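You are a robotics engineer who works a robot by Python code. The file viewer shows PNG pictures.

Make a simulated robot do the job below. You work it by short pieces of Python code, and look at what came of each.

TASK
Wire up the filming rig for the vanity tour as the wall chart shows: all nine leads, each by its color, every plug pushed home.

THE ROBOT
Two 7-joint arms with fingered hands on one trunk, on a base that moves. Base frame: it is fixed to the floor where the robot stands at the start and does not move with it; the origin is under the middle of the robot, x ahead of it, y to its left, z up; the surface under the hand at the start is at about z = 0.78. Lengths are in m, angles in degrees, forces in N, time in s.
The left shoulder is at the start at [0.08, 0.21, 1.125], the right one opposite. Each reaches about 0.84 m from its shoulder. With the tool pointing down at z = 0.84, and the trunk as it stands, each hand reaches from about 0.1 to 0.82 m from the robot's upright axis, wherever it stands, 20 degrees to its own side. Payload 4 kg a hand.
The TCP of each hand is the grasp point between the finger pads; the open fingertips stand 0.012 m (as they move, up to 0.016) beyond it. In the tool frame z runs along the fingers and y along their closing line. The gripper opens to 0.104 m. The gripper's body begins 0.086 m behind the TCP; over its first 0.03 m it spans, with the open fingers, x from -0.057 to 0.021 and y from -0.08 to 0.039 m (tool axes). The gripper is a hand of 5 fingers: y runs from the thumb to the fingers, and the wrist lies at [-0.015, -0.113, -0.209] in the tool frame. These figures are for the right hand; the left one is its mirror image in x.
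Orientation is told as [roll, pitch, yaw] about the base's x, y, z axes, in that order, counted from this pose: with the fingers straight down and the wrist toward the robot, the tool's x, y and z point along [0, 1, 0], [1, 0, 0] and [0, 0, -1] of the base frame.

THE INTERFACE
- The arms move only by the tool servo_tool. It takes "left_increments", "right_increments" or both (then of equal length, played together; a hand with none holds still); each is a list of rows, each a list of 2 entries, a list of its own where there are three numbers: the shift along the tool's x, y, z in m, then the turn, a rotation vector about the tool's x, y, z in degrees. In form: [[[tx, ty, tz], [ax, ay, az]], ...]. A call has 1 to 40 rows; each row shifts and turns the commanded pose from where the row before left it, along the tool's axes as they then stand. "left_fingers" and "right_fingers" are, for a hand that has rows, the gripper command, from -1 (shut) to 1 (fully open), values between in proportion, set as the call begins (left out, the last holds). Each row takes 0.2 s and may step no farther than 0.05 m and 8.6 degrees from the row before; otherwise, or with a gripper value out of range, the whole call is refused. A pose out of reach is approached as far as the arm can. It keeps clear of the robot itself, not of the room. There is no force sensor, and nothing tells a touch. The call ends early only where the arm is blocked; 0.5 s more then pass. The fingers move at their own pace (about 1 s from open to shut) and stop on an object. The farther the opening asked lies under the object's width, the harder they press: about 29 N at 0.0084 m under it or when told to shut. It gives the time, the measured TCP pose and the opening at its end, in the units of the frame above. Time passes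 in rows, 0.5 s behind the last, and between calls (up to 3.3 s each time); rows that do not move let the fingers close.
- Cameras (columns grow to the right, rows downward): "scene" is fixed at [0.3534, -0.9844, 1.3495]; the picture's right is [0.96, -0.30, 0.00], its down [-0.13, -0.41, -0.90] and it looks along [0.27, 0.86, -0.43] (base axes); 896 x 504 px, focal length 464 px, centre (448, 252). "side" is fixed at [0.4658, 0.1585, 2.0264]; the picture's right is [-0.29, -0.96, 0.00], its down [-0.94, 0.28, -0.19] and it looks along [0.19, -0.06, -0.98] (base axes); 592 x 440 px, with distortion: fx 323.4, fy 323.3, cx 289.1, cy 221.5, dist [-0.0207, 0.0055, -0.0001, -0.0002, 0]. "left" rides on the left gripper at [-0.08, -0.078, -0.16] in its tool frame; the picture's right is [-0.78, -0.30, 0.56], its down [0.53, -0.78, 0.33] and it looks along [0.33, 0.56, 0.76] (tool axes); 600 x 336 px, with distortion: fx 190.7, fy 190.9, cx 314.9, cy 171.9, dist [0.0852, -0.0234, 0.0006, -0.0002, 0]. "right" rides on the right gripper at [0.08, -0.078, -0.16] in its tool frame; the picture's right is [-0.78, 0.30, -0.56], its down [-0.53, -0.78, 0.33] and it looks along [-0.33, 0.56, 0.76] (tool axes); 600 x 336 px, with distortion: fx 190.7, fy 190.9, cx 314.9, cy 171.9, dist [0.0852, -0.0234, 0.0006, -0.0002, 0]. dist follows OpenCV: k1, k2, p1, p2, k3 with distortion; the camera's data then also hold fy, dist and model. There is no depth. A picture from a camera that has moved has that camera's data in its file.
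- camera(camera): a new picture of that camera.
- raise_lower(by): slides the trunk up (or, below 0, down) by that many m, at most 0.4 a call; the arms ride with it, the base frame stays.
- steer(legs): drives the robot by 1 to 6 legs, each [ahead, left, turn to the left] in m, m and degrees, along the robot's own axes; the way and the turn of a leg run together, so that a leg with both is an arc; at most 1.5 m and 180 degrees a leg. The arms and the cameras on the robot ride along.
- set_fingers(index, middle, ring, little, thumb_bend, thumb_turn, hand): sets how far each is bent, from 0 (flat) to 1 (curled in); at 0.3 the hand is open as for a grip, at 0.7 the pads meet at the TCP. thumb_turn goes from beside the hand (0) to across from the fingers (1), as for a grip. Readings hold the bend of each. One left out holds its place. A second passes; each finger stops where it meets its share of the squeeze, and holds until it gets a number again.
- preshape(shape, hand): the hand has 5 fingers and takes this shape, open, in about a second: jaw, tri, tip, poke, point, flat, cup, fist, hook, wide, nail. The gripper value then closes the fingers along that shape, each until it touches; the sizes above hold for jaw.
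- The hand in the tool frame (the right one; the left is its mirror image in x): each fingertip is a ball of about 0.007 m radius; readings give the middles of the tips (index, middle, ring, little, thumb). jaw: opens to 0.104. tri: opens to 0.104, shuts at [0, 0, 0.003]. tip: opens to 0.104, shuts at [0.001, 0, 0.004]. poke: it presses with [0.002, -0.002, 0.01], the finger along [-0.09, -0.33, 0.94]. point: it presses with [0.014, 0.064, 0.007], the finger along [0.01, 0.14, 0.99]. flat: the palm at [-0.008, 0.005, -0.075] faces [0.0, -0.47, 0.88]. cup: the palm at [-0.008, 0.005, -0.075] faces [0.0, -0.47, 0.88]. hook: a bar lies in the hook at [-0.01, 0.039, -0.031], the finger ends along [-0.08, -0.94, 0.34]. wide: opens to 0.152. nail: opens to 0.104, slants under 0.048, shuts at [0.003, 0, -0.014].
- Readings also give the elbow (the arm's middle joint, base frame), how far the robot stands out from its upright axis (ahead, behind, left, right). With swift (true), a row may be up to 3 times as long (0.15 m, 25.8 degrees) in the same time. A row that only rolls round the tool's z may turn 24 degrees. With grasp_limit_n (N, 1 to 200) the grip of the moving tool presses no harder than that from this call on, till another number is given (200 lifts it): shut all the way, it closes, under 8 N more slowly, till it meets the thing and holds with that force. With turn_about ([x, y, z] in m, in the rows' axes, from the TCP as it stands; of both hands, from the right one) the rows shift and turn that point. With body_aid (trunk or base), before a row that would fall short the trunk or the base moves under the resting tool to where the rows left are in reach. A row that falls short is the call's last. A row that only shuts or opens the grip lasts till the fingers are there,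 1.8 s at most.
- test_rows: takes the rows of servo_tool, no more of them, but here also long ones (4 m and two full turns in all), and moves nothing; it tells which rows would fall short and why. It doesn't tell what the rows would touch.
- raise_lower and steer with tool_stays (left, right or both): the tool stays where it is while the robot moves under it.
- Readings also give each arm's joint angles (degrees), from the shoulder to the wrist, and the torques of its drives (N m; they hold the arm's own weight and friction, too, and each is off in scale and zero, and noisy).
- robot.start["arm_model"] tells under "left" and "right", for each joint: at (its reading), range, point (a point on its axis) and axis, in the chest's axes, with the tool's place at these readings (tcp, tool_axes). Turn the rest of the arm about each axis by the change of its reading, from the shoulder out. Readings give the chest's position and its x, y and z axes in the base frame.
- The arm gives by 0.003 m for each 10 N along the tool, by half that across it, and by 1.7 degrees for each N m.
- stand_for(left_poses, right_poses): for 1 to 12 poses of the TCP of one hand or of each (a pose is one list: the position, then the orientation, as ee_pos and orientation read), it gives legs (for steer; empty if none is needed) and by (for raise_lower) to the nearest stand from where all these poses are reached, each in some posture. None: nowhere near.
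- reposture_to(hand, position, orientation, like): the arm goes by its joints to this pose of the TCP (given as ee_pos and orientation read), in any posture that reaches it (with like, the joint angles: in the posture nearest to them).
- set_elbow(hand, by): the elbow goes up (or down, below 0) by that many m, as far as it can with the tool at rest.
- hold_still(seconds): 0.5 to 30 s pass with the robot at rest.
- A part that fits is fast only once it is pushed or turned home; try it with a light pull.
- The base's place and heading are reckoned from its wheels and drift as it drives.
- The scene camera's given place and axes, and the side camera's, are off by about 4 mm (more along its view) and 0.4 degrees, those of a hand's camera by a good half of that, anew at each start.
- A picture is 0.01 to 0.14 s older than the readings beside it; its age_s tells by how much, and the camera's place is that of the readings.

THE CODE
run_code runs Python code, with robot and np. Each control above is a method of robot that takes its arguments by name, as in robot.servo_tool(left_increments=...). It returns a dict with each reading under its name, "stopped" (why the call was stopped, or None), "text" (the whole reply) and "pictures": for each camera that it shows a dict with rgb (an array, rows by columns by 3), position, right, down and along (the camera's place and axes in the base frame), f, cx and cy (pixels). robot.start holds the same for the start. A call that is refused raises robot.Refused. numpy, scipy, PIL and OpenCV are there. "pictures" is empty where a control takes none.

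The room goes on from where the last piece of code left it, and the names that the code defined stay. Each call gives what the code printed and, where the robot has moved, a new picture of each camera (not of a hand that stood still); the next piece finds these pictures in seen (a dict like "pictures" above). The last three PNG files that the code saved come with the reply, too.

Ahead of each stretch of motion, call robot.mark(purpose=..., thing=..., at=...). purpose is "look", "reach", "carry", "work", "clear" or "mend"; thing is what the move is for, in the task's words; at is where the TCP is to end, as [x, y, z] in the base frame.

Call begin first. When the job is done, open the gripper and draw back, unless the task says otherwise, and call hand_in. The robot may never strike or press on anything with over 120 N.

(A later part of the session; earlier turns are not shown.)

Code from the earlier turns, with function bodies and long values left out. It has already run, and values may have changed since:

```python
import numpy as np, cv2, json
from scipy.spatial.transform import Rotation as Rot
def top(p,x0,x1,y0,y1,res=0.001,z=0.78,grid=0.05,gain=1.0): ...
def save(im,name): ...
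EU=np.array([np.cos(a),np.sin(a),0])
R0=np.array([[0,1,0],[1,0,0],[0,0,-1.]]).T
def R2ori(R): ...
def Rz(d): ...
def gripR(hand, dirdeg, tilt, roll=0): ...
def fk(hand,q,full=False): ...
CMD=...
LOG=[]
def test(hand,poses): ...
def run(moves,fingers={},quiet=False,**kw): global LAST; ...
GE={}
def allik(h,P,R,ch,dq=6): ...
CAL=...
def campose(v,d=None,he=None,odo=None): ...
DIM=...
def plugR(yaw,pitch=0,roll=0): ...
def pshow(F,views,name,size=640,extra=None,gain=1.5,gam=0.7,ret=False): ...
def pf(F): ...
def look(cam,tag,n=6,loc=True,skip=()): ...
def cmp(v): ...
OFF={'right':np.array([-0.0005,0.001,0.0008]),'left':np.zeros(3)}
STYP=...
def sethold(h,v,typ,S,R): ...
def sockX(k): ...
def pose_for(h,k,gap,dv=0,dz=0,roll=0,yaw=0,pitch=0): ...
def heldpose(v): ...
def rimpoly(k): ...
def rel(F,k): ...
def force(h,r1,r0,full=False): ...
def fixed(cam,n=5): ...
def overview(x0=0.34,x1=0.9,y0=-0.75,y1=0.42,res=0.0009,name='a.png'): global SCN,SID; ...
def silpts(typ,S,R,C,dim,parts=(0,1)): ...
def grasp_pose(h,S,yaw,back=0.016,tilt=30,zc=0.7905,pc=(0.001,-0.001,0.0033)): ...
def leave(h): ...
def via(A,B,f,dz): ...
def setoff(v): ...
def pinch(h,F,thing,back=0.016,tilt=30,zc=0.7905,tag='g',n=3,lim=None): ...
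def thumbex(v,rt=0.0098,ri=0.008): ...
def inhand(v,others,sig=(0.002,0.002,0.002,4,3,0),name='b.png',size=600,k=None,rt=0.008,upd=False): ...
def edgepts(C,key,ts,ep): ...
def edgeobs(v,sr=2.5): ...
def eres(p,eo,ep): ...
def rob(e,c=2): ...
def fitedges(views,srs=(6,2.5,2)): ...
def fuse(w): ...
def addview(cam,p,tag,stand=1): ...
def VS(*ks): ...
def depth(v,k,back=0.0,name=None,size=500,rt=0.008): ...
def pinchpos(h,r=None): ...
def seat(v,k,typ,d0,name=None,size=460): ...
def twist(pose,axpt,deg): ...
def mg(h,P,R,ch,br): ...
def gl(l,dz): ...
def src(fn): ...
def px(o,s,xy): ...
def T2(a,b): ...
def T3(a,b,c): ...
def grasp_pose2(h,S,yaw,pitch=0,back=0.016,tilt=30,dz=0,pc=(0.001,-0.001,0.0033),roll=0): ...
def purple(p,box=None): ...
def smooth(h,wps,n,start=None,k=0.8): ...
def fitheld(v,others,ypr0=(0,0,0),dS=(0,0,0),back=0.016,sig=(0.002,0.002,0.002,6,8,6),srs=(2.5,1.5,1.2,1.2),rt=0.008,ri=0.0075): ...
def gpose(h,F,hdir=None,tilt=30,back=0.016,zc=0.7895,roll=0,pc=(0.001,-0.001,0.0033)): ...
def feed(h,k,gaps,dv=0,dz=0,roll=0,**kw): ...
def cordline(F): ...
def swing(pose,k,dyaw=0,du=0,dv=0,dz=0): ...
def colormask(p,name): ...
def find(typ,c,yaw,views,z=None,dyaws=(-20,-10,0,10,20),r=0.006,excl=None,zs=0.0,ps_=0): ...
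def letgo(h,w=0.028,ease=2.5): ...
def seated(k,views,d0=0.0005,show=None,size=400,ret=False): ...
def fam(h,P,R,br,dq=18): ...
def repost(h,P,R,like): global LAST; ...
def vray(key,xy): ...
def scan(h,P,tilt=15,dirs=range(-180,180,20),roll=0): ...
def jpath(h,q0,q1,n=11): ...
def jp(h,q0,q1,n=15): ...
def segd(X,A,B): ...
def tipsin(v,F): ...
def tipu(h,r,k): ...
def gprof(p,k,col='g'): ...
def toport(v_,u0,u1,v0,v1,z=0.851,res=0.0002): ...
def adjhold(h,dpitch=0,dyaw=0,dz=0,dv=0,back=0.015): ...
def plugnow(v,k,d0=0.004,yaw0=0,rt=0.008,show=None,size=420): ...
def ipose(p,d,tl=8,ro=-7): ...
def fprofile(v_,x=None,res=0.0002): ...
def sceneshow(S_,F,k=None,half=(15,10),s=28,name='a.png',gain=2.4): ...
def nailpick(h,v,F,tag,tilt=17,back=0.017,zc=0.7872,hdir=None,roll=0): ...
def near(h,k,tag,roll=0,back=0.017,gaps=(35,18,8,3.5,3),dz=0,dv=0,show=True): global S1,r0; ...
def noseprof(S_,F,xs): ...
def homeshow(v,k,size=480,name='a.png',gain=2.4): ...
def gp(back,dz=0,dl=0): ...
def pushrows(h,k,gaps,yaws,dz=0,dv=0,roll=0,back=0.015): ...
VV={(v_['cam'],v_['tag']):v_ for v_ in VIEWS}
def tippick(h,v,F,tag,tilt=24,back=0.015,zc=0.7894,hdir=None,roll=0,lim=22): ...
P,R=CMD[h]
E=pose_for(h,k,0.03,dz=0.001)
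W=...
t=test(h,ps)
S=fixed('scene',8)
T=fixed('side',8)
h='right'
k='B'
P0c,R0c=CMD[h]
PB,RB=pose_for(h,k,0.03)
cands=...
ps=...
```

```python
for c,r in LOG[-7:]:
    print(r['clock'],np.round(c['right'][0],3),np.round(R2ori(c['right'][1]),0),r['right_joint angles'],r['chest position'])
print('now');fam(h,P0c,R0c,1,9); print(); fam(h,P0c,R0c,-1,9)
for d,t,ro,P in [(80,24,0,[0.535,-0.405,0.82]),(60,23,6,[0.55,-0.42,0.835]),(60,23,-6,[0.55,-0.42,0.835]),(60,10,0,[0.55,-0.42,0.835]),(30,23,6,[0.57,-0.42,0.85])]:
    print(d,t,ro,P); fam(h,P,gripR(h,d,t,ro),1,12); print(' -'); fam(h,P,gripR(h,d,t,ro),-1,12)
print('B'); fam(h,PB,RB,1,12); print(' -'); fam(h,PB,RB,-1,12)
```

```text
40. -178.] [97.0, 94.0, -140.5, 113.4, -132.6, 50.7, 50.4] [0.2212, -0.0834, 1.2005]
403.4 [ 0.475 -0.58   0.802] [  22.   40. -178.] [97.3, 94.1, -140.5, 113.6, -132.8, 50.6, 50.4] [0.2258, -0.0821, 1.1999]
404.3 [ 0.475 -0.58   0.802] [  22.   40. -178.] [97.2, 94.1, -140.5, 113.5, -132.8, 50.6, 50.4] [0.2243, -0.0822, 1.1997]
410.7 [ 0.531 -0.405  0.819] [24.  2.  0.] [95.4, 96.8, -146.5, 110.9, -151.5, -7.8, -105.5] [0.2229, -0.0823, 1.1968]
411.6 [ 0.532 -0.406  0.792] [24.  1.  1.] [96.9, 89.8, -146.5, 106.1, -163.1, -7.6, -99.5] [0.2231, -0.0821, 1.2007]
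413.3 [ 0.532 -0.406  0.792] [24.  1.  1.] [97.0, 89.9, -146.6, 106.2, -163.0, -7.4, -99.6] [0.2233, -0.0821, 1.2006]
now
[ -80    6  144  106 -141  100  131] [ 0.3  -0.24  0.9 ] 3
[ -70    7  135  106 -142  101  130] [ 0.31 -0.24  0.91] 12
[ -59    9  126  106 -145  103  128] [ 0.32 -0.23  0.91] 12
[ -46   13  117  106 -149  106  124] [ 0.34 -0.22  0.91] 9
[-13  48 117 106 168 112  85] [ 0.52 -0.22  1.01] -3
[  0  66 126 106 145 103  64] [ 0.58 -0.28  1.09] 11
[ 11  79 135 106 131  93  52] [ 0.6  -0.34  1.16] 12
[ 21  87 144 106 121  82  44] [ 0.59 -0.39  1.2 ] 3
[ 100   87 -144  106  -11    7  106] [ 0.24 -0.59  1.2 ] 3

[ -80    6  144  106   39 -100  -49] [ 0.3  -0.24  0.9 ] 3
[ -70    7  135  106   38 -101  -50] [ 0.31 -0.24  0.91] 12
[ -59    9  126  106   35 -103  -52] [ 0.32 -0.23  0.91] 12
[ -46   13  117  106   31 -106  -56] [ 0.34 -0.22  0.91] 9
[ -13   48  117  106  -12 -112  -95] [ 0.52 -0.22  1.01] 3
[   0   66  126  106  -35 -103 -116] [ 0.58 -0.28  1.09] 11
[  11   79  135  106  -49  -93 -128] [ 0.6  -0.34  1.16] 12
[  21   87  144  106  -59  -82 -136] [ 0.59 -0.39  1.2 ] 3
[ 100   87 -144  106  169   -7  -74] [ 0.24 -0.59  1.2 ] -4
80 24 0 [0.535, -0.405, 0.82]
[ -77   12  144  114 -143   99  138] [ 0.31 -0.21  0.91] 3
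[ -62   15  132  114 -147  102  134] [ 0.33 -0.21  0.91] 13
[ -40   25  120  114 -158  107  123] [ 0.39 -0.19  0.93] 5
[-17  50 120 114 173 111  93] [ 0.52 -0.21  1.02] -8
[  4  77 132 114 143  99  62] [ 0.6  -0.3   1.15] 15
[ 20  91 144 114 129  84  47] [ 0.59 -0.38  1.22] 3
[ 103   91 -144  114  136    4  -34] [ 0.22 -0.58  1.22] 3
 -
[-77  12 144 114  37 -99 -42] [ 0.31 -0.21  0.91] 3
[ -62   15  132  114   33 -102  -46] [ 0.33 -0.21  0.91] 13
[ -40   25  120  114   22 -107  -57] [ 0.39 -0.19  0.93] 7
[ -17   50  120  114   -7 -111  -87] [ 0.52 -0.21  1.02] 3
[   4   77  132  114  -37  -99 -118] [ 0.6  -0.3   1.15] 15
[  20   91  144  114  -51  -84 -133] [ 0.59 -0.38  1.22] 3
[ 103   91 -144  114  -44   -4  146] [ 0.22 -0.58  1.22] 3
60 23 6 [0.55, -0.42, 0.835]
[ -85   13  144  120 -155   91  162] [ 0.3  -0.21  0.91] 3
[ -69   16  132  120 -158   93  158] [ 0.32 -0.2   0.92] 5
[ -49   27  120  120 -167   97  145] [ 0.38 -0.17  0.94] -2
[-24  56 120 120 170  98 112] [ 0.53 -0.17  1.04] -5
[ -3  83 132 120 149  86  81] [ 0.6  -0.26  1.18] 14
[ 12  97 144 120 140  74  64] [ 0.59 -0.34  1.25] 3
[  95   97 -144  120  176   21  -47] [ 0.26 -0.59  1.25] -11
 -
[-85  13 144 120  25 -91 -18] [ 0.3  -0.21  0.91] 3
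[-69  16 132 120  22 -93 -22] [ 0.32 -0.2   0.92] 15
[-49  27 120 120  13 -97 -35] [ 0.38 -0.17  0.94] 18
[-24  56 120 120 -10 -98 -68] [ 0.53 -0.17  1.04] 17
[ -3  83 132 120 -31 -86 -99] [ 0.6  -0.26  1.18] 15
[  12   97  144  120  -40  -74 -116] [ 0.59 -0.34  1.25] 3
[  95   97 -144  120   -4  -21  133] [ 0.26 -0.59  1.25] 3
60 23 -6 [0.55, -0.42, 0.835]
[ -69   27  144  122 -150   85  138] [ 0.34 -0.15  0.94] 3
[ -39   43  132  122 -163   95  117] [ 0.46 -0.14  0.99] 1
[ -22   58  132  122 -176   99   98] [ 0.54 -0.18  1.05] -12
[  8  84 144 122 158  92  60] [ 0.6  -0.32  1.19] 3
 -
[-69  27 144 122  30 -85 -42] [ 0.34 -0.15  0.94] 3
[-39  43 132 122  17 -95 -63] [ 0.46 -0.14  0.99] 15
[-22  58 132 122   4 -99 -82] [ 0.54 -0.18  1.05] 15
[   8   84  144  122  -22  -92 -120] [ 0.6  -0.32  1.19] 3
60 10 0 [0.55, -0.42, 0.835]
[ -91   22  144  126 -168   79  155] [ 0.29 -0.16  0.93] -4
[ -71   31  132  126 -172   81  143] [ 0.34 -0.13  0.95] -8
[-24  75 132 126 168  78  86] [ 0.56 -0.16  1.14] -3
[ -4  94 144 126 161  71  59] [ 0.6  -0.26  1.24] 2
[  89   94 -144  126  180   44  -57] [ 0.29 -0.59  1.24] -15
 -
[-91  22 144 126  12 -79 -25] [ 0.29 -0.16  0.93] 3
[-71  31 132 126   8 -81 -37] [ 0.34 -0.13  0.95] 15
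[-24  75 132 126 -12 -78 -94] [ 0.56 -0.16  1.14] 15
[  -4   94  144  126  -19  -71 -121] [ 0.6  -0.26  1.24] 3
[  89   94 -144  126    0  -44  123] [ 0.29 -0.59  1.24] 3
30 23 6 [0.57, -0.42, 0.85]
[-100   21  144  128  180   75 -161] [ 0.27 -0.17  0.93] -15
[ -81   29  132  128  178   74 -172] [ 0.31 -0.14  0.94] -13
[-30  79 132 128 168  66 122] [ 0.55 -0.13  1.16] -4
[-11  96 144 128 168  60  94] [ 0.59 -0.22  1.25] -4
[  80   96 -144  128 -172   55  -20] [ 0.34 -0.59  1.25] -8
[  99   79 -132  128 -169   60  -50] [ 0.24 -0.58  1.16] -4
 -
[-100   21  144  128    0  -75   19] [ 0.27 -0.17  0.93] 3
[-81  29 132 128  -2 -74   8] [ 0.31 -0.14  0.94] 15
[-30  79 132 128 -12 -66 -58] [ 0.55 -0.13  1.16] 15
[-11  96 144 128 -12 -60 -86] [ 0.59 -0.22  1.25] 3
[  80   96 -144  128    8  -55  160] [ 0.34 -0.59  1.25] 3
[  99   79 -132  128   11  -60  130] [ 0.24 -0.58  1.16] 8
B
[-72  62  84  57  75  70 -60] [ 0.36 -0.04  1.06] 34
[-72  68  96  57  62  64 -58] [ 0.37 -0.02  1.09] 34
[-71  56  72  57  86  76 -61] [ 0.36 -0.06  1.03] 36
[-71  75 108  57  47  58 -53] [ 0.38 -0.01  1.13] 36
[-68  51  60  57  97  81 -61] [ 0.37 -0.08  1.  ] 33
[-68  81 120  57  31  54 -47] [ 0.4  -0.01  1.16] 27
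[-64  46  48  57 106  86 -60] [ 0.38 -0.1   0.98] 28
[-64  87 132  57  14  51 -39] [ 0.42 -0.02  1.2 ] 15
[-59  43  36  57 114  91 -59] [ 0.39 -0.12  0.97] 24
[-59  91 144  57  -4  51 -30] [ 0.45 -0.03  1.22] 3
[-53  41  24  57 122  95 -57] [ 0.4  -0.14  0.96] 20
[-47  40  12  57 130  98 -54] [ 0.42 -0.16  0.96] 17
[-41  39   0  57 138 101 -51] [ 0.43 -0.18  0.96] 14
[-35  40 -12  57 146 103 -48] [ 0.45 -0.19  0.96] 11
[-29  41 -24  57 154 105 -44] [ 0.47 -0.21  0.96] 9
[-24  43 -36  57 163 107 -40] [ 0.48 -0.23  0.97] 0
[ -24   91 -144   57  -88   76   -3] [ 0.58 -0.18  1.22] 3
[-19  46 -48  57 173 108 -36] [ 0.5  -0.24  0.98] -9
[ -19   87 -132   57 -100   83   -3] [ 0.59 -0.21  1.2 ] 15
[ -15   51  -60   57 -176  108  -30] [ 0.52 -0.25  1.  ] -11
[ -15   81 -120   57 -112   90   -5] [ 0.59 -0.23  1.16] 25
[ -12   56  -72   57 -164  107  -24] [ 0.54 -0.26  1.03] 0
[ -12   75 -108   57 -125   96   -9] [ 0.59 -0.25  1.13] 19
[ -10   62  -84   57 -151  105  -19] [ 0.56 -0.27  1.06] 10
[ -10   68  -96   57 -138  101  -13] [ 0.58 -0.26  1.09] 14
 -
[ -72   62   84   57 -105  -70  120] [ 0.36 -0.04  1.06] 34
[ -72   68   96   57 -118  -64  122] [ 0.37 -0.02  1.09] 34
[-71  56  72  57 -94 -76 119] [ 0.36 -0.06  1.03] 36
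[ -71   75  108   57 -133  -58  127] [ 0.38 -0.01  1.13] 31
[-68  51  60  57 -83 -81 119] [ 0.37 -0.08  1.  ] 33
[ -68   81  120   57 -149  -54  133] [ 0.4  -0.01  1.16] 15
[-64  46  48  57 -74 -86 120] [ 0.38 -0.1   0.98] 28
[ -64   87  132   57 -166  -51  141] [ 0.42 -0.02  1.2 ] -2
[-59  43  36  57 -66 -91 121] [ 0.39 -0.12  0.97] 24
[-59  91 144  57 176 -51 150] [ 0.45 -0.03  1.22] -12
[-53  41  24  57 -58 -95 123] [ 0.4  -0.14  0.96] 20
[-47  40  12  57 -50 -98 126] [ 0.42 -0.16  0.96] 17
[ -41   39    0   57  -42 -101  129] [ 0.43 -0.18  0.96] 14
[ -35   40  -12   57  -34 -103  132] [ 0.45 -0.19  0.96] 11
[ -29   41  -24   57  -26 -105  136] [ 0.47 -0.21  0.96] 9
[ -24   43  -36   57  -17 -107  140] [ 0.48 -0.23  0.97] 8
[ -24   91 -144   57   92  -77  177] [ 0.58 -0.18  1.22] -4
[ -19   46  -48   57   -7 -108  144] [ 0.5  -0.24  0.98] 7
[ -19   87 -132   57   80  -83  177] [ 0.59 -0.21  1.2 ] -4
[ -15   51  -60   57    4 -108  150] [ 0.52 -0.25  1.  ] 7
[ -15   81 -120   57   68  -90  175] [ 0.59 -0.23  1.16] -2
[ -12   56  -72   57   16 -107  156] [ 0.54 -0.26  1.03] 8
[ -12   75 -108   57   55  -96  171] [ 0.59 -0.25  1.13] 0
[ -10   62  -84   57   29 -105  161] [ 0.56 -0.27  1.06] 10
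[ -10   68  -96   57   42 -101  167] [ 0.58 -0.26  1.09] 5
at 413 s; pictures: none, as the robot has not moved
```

```python
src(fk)
def dtr(h,R):
    base=Rz(-90)@R0 if h=='right' else Rz(90)@R0
    M=R@base.T; e=Rot.from_matrix(M).as_euler('ZXY',degrees=True); return np.round([e[0],-e[2],e[1]],1)
print(dtr(h,R0c),dtr(h,RB))
q0=np.array([97.0, 89.9, -146.6, 106.2, -163.0, -7.4, -99.6]); q1=np.array([-19,87,-132,57,-100,83,-3.])
for t in np.linspace(0,1,11):
    P,R=fk(h,q0+(q1-q0)*t)[:2]; print(round(t,1),np.round(P,3),dtr(h,R))
```

```text
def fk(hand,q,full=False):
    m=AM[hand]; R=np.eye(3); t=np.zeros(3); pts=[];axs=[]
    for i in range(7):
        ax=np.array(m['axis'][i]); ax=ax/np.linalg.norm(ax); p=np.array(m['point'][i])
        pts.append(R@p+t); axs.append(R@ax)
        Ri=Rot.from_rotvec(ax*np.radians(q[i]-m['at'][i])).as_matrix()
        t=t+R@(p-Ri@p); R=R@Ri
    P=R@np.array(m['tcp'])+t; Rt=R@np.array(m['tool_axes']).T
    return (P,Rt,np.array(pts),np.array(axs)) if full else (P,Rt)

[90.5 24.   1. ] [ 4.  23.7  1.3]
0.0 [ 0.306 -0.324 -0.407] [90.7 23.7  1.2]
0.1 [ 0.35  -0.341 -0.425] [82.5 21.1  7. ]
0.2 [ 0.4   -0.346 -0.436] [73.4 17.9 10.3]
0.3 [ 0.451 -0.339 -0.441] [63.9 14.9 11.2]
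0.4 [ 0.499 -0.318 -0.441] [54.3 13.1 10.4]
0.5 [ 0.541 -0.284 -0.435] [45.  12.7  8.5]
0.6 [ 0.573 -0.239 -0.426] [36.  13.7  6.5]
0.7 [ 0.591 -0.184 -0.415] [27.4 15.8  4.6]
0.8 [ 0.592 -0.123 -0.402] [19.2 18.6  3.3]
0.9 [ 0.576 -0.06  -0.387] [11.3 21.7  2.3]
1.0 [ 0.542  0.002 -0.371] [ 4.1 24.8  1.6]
at 413 s; pictures: none, as the robot has not moved
```

```python
cands={
'd':[(P0c+[0.012,-0.004,0.02],gripR(h,85,21,6)),([0.61,-0.41,0.835],gripR(h,62,15,12)),([0.68,-0.32,0.85],gripR(h,32,15,10)),(PB-0.04*EU+[0,-0.04,0.012],gripR(h,8,22,3)),(PB,RB)],
'e':[(P0c+[0.012,-0.004,0.02],gripR(h,85,21,6)),([0.60,-0.39,0.835],gripR(h,62,15,16)),([0.67,-0.29,0.85],gripR(h,32,15,12)),(PB-0.04*EU+[0,-0.04,0.012],gripR(h,8,22,3)),(PB,RB)],
'f':[(P0c+[0.012,0,0.02],gripR(h,86,21,6)),([0.59,-0.36,0.835],gripR(h,66,15,16)),([0.66,-0.24,0.85],gripR(h,36,15,14)),(PB-0.04*EU+[0,-0.03,0.012],gripR(h,10,22,4)),(PB,RB)],
}
for n,w in cands.items():
    ps=smooth(h,w,16); print(n,len(ps),test(h,ps)[:300])
```

```text
d 24 every row is in reach
right fingertips at the last pose, as now bent (base frame): [[0.763, -0.098, 0.82], [0.731, -0.084, 0.87], [0.712, -0.081, 0.871], [0.7, -0.082, 0.872], [0.761, -0.069, 0.822]]
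e 24 every row is in reach
right fingertips at the last pose, as now bent (base frame): [[0.763, -0.098, 0.82], [0.731, -0.084, 0.871], [0.712, -0.082, 0.871], [0.7, -0.083, 0.872], [0.761, -0.069, 0.822]]
f 21 every row is in reach
right fingertips at the last pose, as now bent (base frame): [[0.763, -0.098, 0.82], [0.732, -0.084, 0.87], [0.713, -0.082, 0.871], [0.7, -0.082, 0.872], [0.761, -0.069, 0.822]]
at 413 s; pictures: scene, side
```

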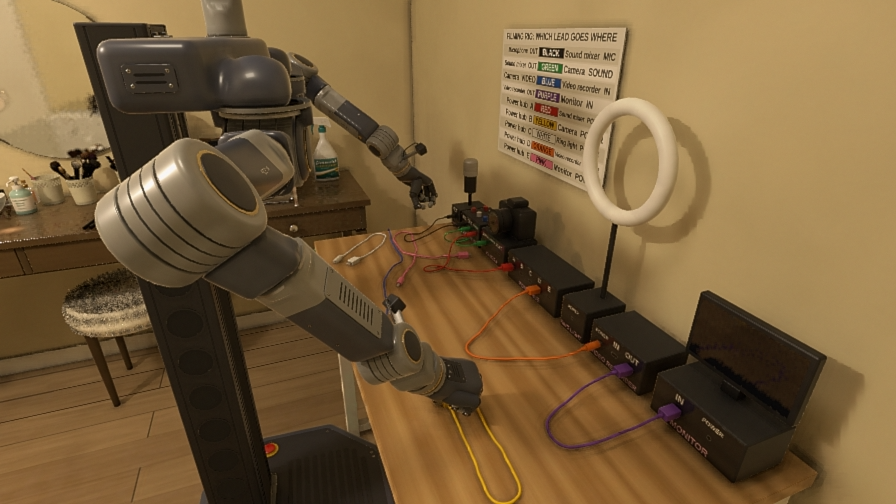

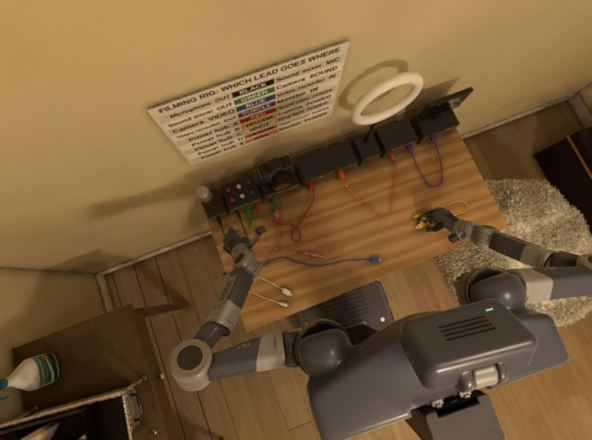

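```python
ps=smooth(h,cands['f'],16)
robot.mark(purpose='carry',thing='yellow lead, flat plug to power hub B',at=[float(x) for x in PB])
r=run({h:ps})
v=look(h,'yB30'); cmp(v)
F,vs=fitheld(v,[],back=0.016); d=rel(F,k); pf(F); tipsin(v,F)
pshow(F,vs,'a.png',420,extra=[rimpoly(k)],gain=2.2)
```

```text
right t 418.7 stop None pos [ 0.7617 -0.0843  0.8244] err mm [ 0.4  0.2 -0.1] rot err [-0.12  0.01  0.06] w 0.0126
   q [-10.6, 72.5, -103.6, 58.4, -129.9, 98.0, -9.7] elbow [0.5883, -0.2591, 1.114] chest [0.2247, -0.0811, 1.2015] tips [-0.0001, 0.0141, 0.0038] [0.0002, -0.0147, 0.0032]
loc right yB30 ['A'] rms 0.01 d [-0.8 -0.2 -0.2] [-0.    0.02 -0.01] sd [0.42 0.35 0.95]
vision-cmd [ 0.5  0.2 -0.1] [-0.16  0.05  0.01] read-cmd [ 0.4  0.2 -0.1] cam-cmd [1.4 0.4 0.1] fk-cmd [-1.3 -1.   1.5]
tip-socket (u,v,z) mm [-28.64  -0.54   0.56] yaw,pitch,roll [0.5 3.4 0.3]
usb S [ 0.7802 -0.0826  0.8183] ypr [4.9 3.4 0.3] dim [28.  18.8 11.2  9.  12.   4.2] sd [0.33 0.73 1.65] [1.7 3.7 5.4] 0.2
tips in plug frame [[-17.0, -14.0, 3.4], [-16.5, 14.7, 4.5]]
at 419 s; pictures: scene, right, side, a.png
```

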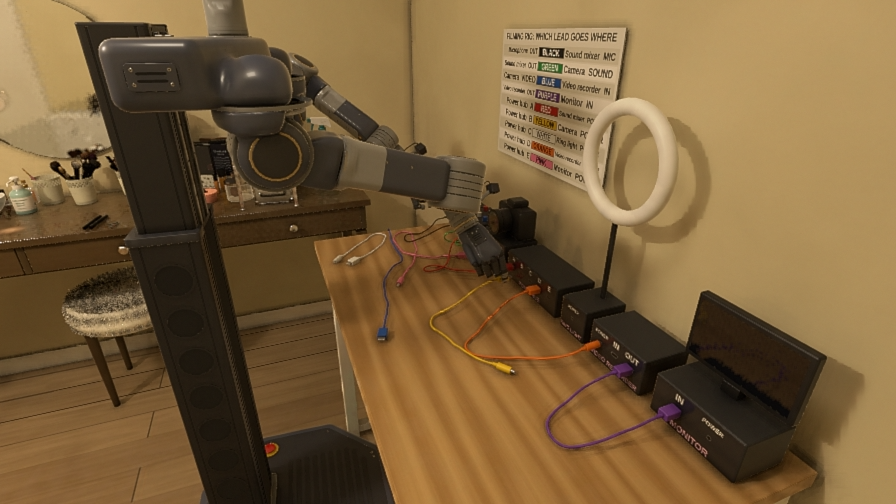

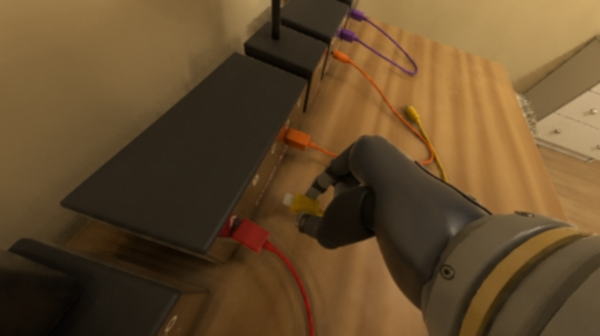

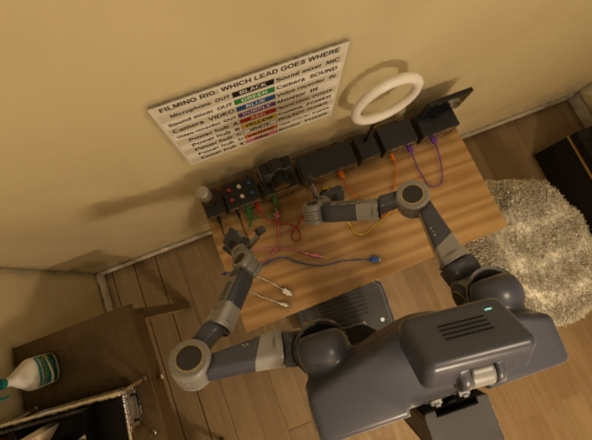

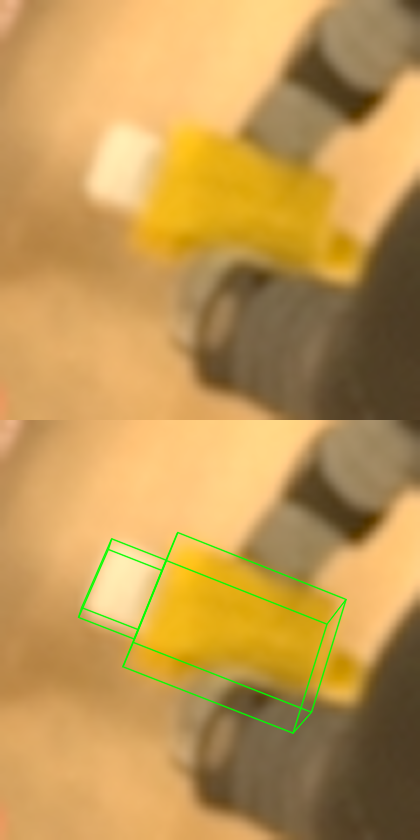

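```python
S1=fixed('scene',24)
sceneshow(S1,F,k,name='b.png',s=20,gain=2.6,half=(20,12))
seated('A',[(h,campose(v))],show='a.png')
H=heldpose(v); print(rel(H,k) if 'typ' in H else H)
```

```text
A shoulder gap mm 1.8 +- 0.2 sc 0.24 tip-socket (u,v,z) mm [ 7.13 -0.67  0.63] yaw,pitch,roll [-7.7  4.3  0. ]
tip-socket (u,v,z) mm [-29.15   0.37   0.11] yaw,pitch,roll [ 0.  -0.1 -0.2]
[-29.148    0.3715   0.1143]
at 419 s; pictures: b.png, a.png
```

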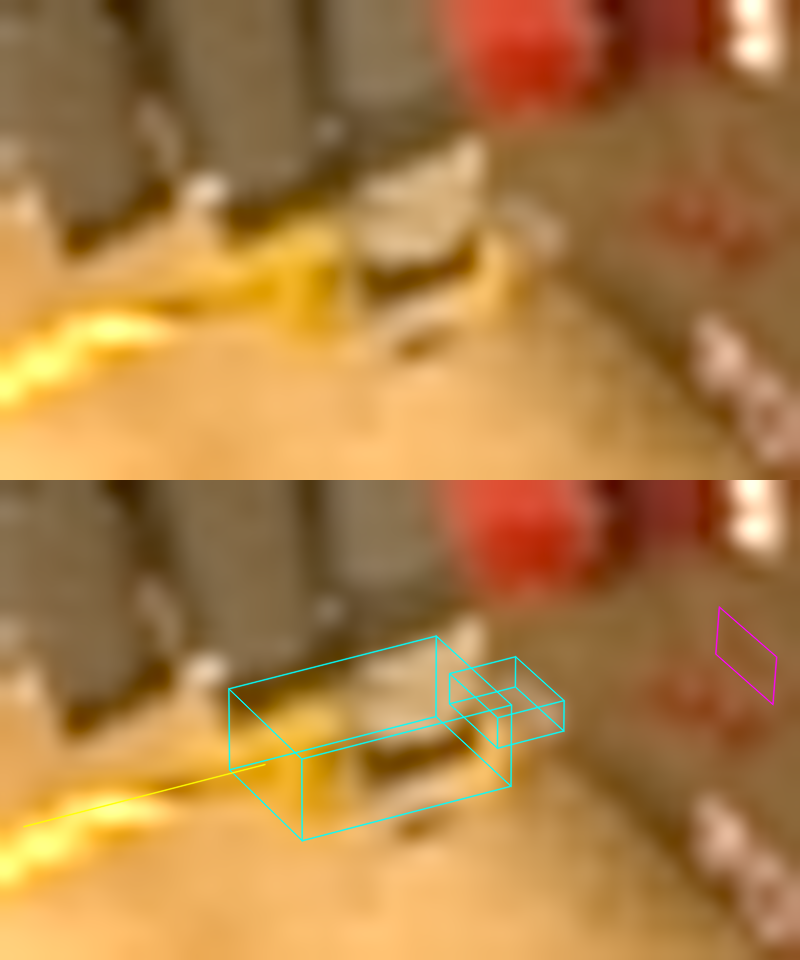

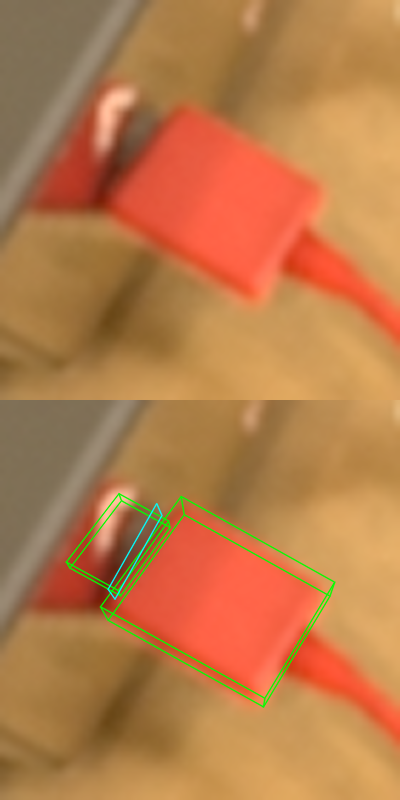

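```python
v=look(h,'yB30b',n=24); cmp(v)
p=campose(v)
ims=[]
for kk in ['A','D']:
    Fi=dict(typ=STYP[kk],S=sockX(kk),R=plugR(CAL['ang'],0,0),dim=np.array(DIM[STYP[kk]]))
    ims.append(pshow(Fi,[(h,p)],None,520,gain=2.0,ret=True,extra=[rimpoly(kk)]))
save(np.hstack(ims),'a.png')
print([ (vv['tag'],vv['cam']) for vv in (VV.values() if isinstance(VV,dict) else VV)][-120:])
```

```text
loc right yB30b ['A'] rms 0.01 d [-0.8 -0.2 -0.2] [-0.    0.02 -0.01] sd [0.42 0.35 0.95]
vision-cmd [ 0.5  0.2 -0.1] [-0.16  0.05  0.01] read-cmd [ 0.4  0.2 -0.1] cam-cmd [1.4 0.4 0.1] fk-cmd [-1.3 -1.   1.5]
[('P0', 'left'), ('P1', 'left'), ('P2', 'left'), ('P0', 'right'), ('P1', 'right'), ('P2', 'right'), ('P0', 'scene'), ('hov1', 'right'), ('down1', 'right'), ('D20', 'right'), ('hov2', 'right'), ('grip2', 'right'), ('nail0', 'right'), ('hov3', 'right'), ('grip3', 'right'), ('p2g', 'right'), ('p1h', 'right'), ('p1g', 'right'), ('mid', 'left'), ('b1h', 'right'), ('b1g', 'right'), ('w2', 'left'), ('gA', 'left'), ('g1h', 'left'), ('g1d', 'left'), ('g1g', 'left'), ('g1s', 'left'), ('g1n', 'left'), ('g1in', 'left'), ('g1in2', 'left'), ('g1in3', 'left'), ('g1in4', 'left'), ('g2h', 'left'), ('g2g', 'left'), ('g2s', 'left'), ('g2n', 'left'), ('g2in', 'left'), ('g2in2', 'left'), ('g2in3', 'left'), ('g2in4', 'left'), ('g2pull', 'left'), ('hook', 'left'), ('ruh', 'left'), ('rug', 'left'), ('rus', 'left'), ('run', 'left'), ('ruin', 'left'), ('ruin2', 'left'), ('ruin3', 'left'), ('rupull', 'left'), ('rdh', 'left'), ('rdg', 'left'), ('rds', 'left'), ('rdn', 'left'), ('rdin', 'left'), ('rdin2', 'left'), ('rdin3', 'left'), ('rdpull', 'left'), ('k1h', 'left'), ('k1g', 'left'), ('k1m', 'left'), ('k1s', 'left'), ('k1n', 'left'), ('k1in', 'left'), ('k1in2', 'left'), ('k1o', 'left'), ('k1b', 'left'), ('k1b2',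 'left'), ('k1b3', 'left'), ('k1pull', 'left'), ('k2h', 'left'), ('k2d', 'left'), ('k2g', 'left'), ('k2s', 'left'), ('k2n', 'left'), ('k2in', 'left'), ('k2in2', 'left'), ('k2in3', 'left'), ('k2pull', 'left')]
at 419 s; pictures: a.png
```

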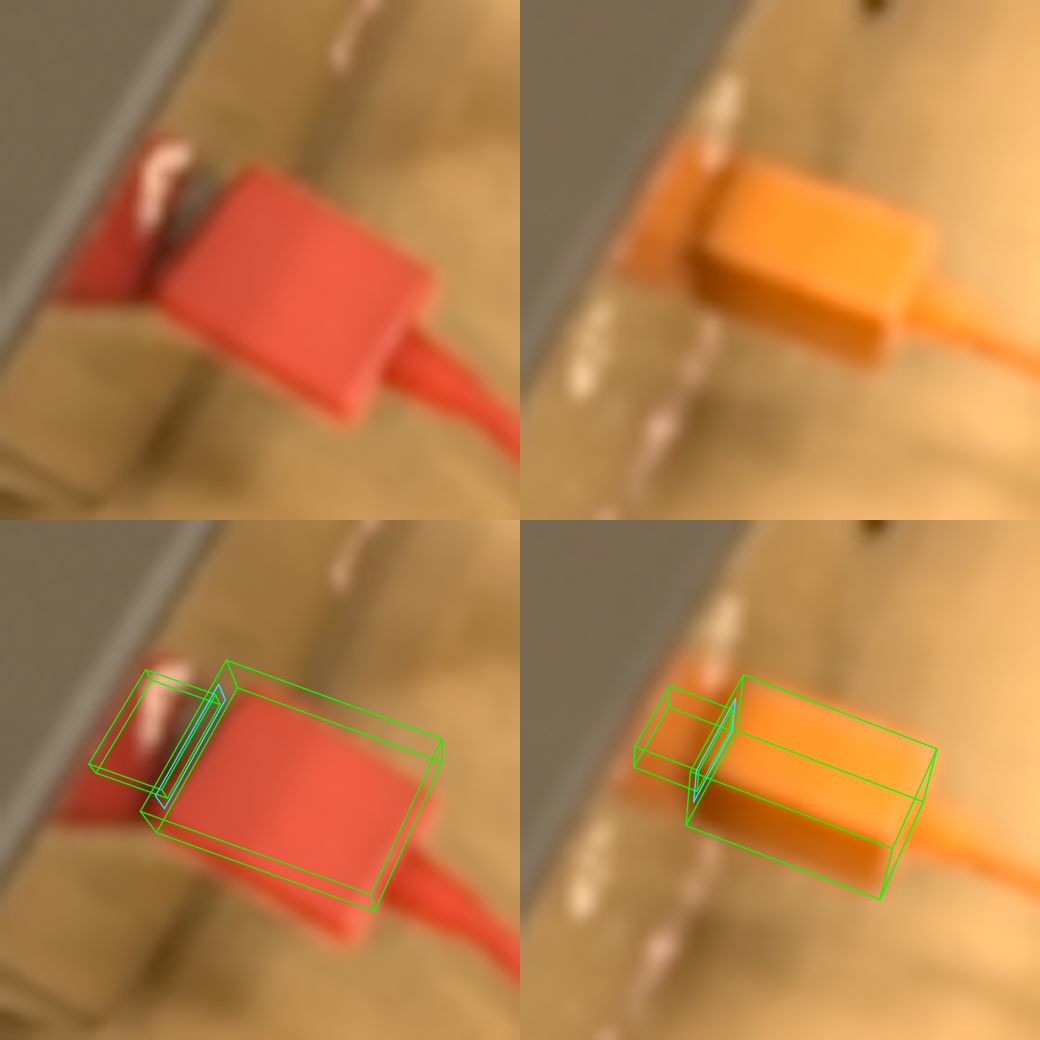

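```python
VD={(vv['tag'],vv['cam']):vv for vv in (VV.values() if isinstance(VV,dict) else VV)}
ims=[]
for t in ['ruin3','rupull','rdh','rdg']:
    vv=VD[(t,'left')]; p=campose(vv)
    Fi=dict(typ='usb',S=sockX('A'),R=plugR(CAL['ang'],0,0),dim=np.array(DIM['usb']))
    try:
        ims.append(pshow(Fi,[('left',p)],None,380,gain=2.0,ret=True,extra=[rimpoly('A')]))
    except Exception as e: print(t,e)
save(np.hstack(ims),'a.png')
Fi=dict(typ='usb',S=sockX('A'),R=plugR(CAL['ang'],0,0),dim=np.array(DIM['usb']))
sceneshow(S,Fi,'A',name='b.png',s=22,gain=2.2,half=(18,11))
```

```text
at 419 s; pictures: a.png, b.png
```

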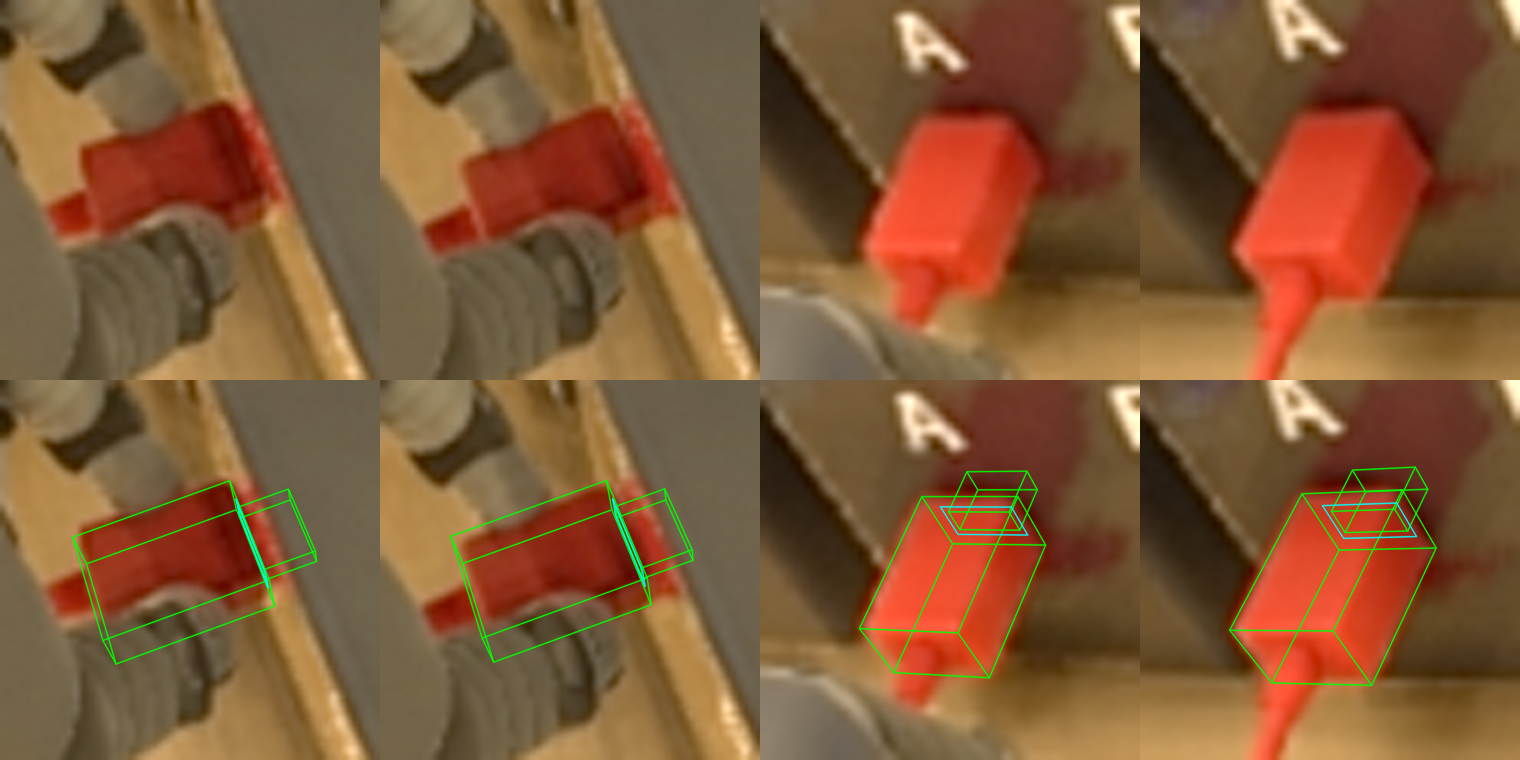

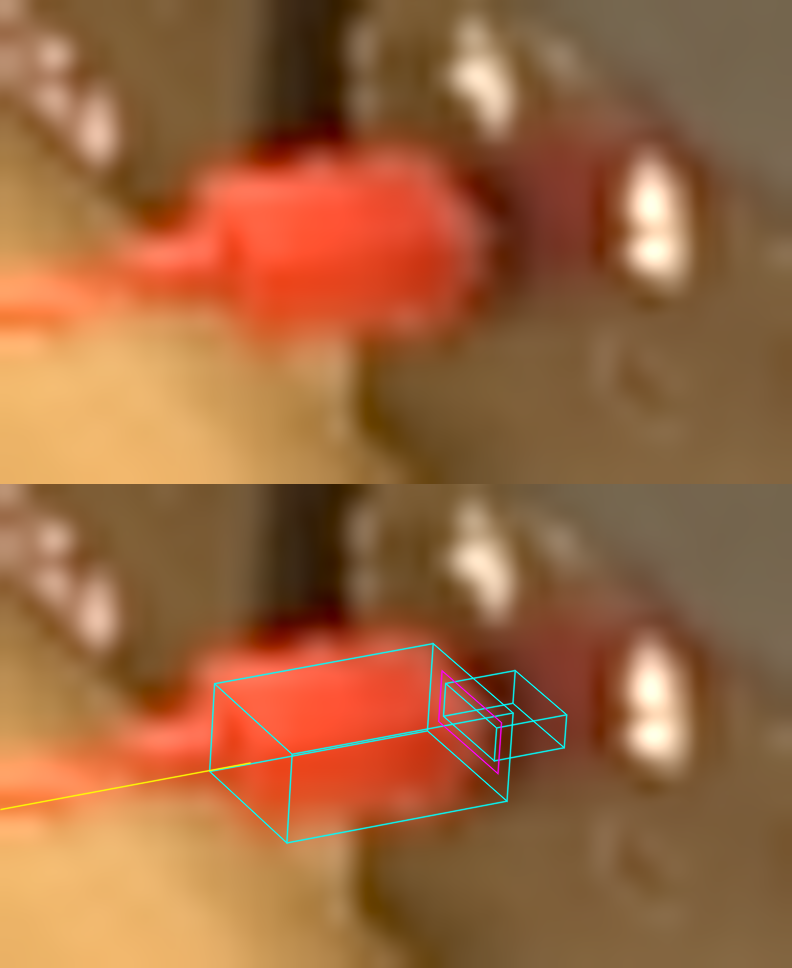

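```python
F2,vs=fitheld(v,[],back=0.016,sig=(0.002,0.002,0.0006,6,3,2)); rel(F2,k); tipsin(v,F2)
sethold(h,v,'usb',F2['S'],F2['R']); setoff(v); print(OFF[h])
robot.mark(purpose='carry',thing='yellow lead, flat plug to power hub B',at=[float(x) for x in pose_for(h,k,0.003)[0]])
r0=feed(h,k,[20,9,3.5,3],quiet=True); tipu(h,r0,k)
v=look(h,'yB3',n=12); cmp(v)
F,vs=fitheld(v,[],back=0.016,sig=(0.002,0.002,0.0006,6,3,2)); d=rel(F,k)
S1=fixed('scene',24)
pshow(F,vs,'a.png',420,extra=[rimpoly(k)],gain=2.2); sceneshow(S1,F,k,name='b.png',s=24,gain=2.6)
```

```text
tip-socket (u,v,z) mm [-28.89  -0.48   0.26] yaw,pitch,roll [-0.1  0.9 -0.2]
tips in plug frame [[-16.7, -14.4, 2.4], [-16.6, 14.4, 3.8]]
[ 0.0005  0.0002 -0.0001]
  tip by reading (u,v,z) mm [-3.9  0.   0.1] w 0.0126 [-0.0001, 0.0141, 0.0038] [0.0002, -0.0147, 0.0032]
no labels
vision-cmd [-0.5  0.2 -0.1] [-0.31  0.25 -0.16] read-cmd [-0.3  0.3  0.2] cam-cmd [-0.5  0.2 -0.1] fk-cmd [-1.9 -1.5  1.6]
tip-socket (u,v,z) mm [-3.65  0.46 -0.13] yaw,pitch,roll [ 1.   0.2 -0.2]
at 420 s; pictures: scene, right, side, a.png, b.png
```

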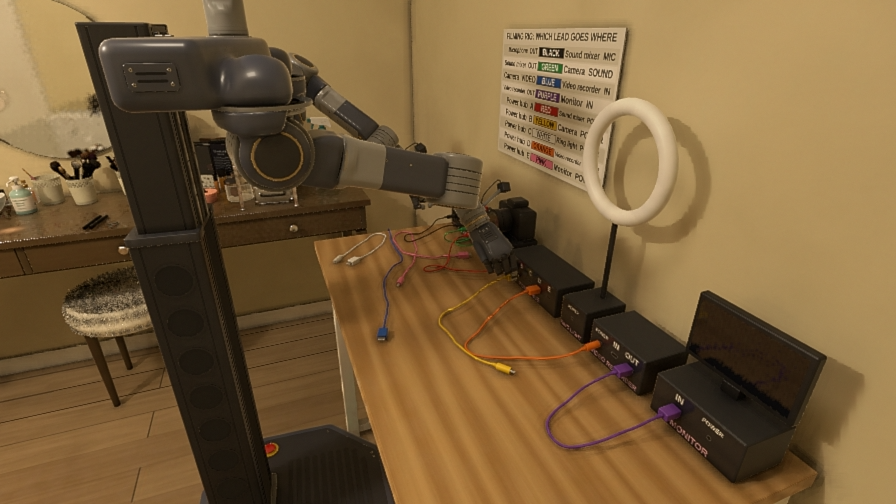

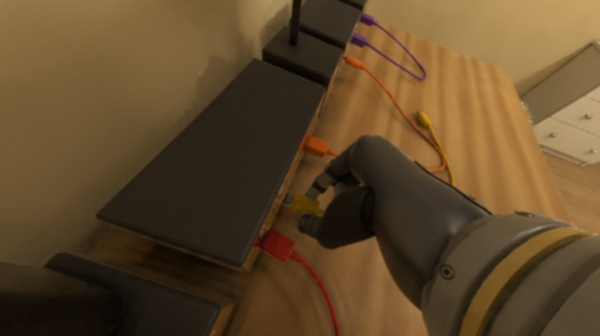

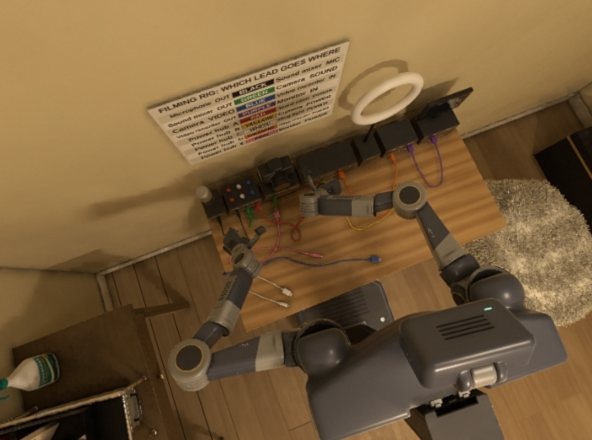

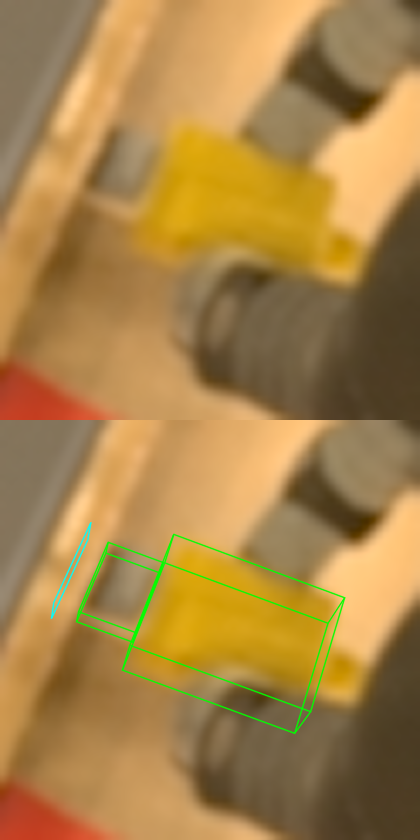

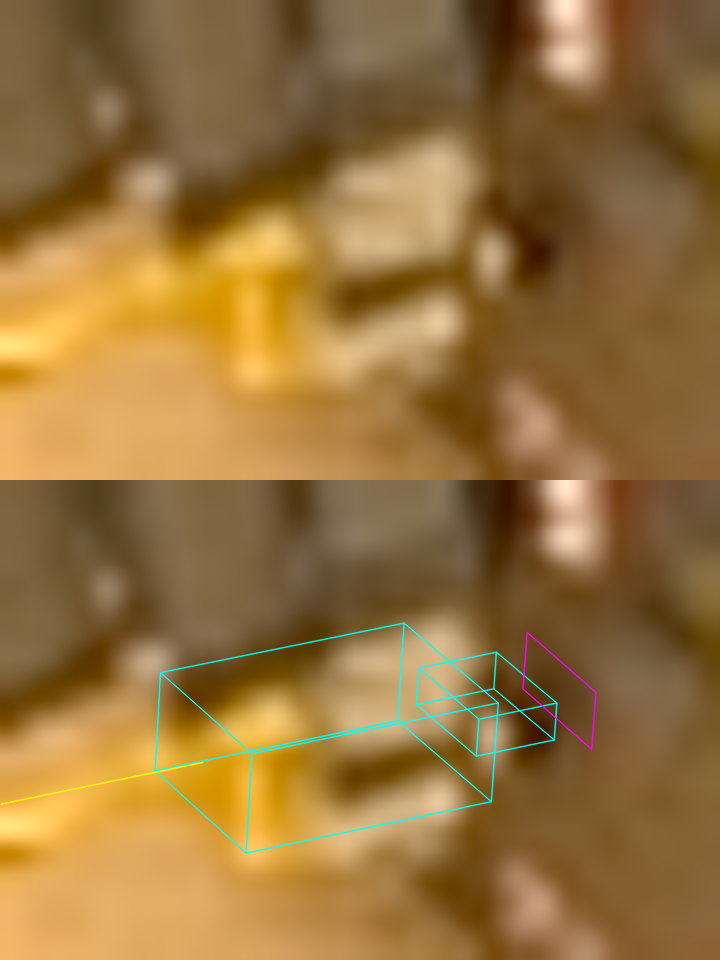

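```python
robot.mark(purpose='work',thing='push the yellow plug into power hub B',at=[float(x) for x in pose_for(h,k,-0.009)[0]])
r=feed(h,k,[0.5,-2,-4.5,-4.5],dv=-0.2,quiet=True); tipu(h,r,k); force(h,r,r0)
v=look(h,'yBin',n=12,loc=False); cmp(v)
F,vs=fitheld(v,[],back=0.016,sig=(0.003,0.002,0.0006,6,3,2)); d=rel(F,k)
pshow(F,vs,'a.png',420,extra=[rimpoly(k)],gain=2.2)
```

```text
tip by reading (u,v,z) mm [ 1.4 -1.4  0.3] w 0.013 [-0.0001, 0.0141, 0.0038] [-0.0012, -0.0145, 0.0028]
hand pushes (u,v,z) N [ 2.9  0.1 -1.2] resid [ 0.06  0.46 -0.17  0.02  0.02 -0.01 -0.03]
vision-cmd [-1.9 -1.   0.2] [-0.39  0.26 -0.14] read-cmd [-2.4 -1.1  0.4] cam-cmd [-1.9 -1.   0.2] fk-cmd [-3.  -1.4  1. ]
tip-socket (u,v,z) mm [ 1.57 -1.22  0.27] yaw,pitch,roll [ 1.3  0.4 -0.2]
at 421 s; pictures: scene, right, side, a.png
```

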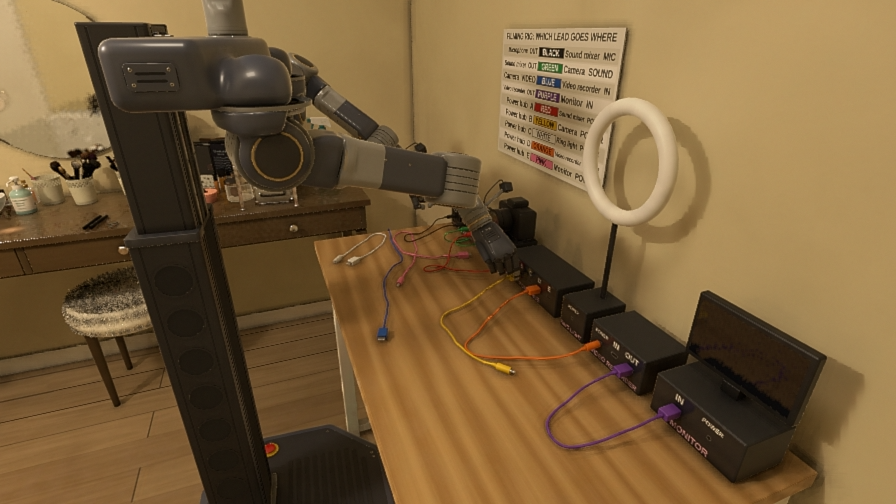

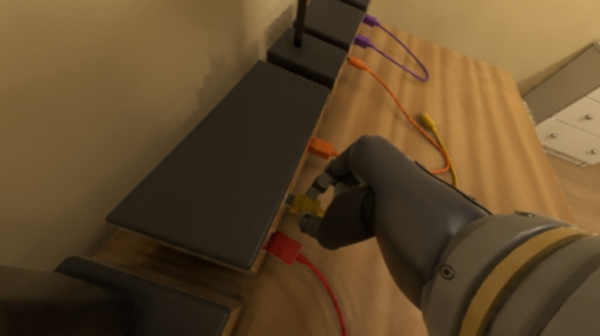

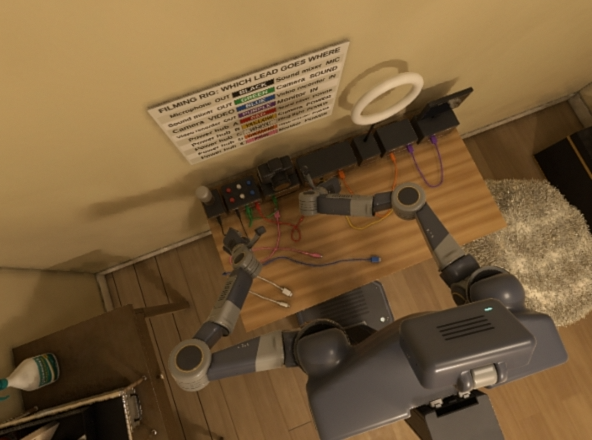

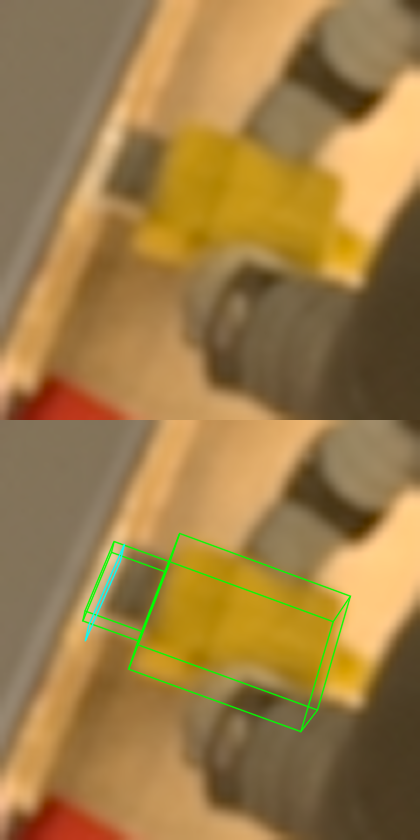

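```python
r=feed(h,k,[-7,-9.5,-12,-12],dv=0.3,quiet=True); tipu(h,r,k); force(h,r,r0)
v=look(h,'yBin2',n=12,loc=False); cmp(v)
F,vs=fitheld(v,[],back=0.016,sig=(0.003,0.002,0.0006,6,3,2)); d=rel(F,k)
pshow(F,vs,'a.png',420,extra=[rimpoly(k)],gain=2.2)
```

```text
tip by reading (u,v,z) mm [ 6.5 -1.3 -0.1] w 0.0122 [-0.0001, 0.0141, 0.0038] [-0.0041, -0.0138, 0.0023]
hand pushes (u,v,z) N [10.3  2.4 -3.5] resid [-0.22  0.43 -0.13 -0.26  0.01  0.   -0.06]
vision-cmd [-4.8 -1.5 -0.5] [-0.44  0.48 -0.29] read-cmd [-4.8 -1.5  0.1] cam-cmd [-4.8 -1.5 -0.5] fk-cmd [-5.5 -2.4  1.1]
tip-socket (u,v,z) mm [ 8.24 -1.42 -0.77] yaw,pitch,roll [-1.  -1.3 -0.3]
at 422 s; pictures: scene, right, side, a.png
```

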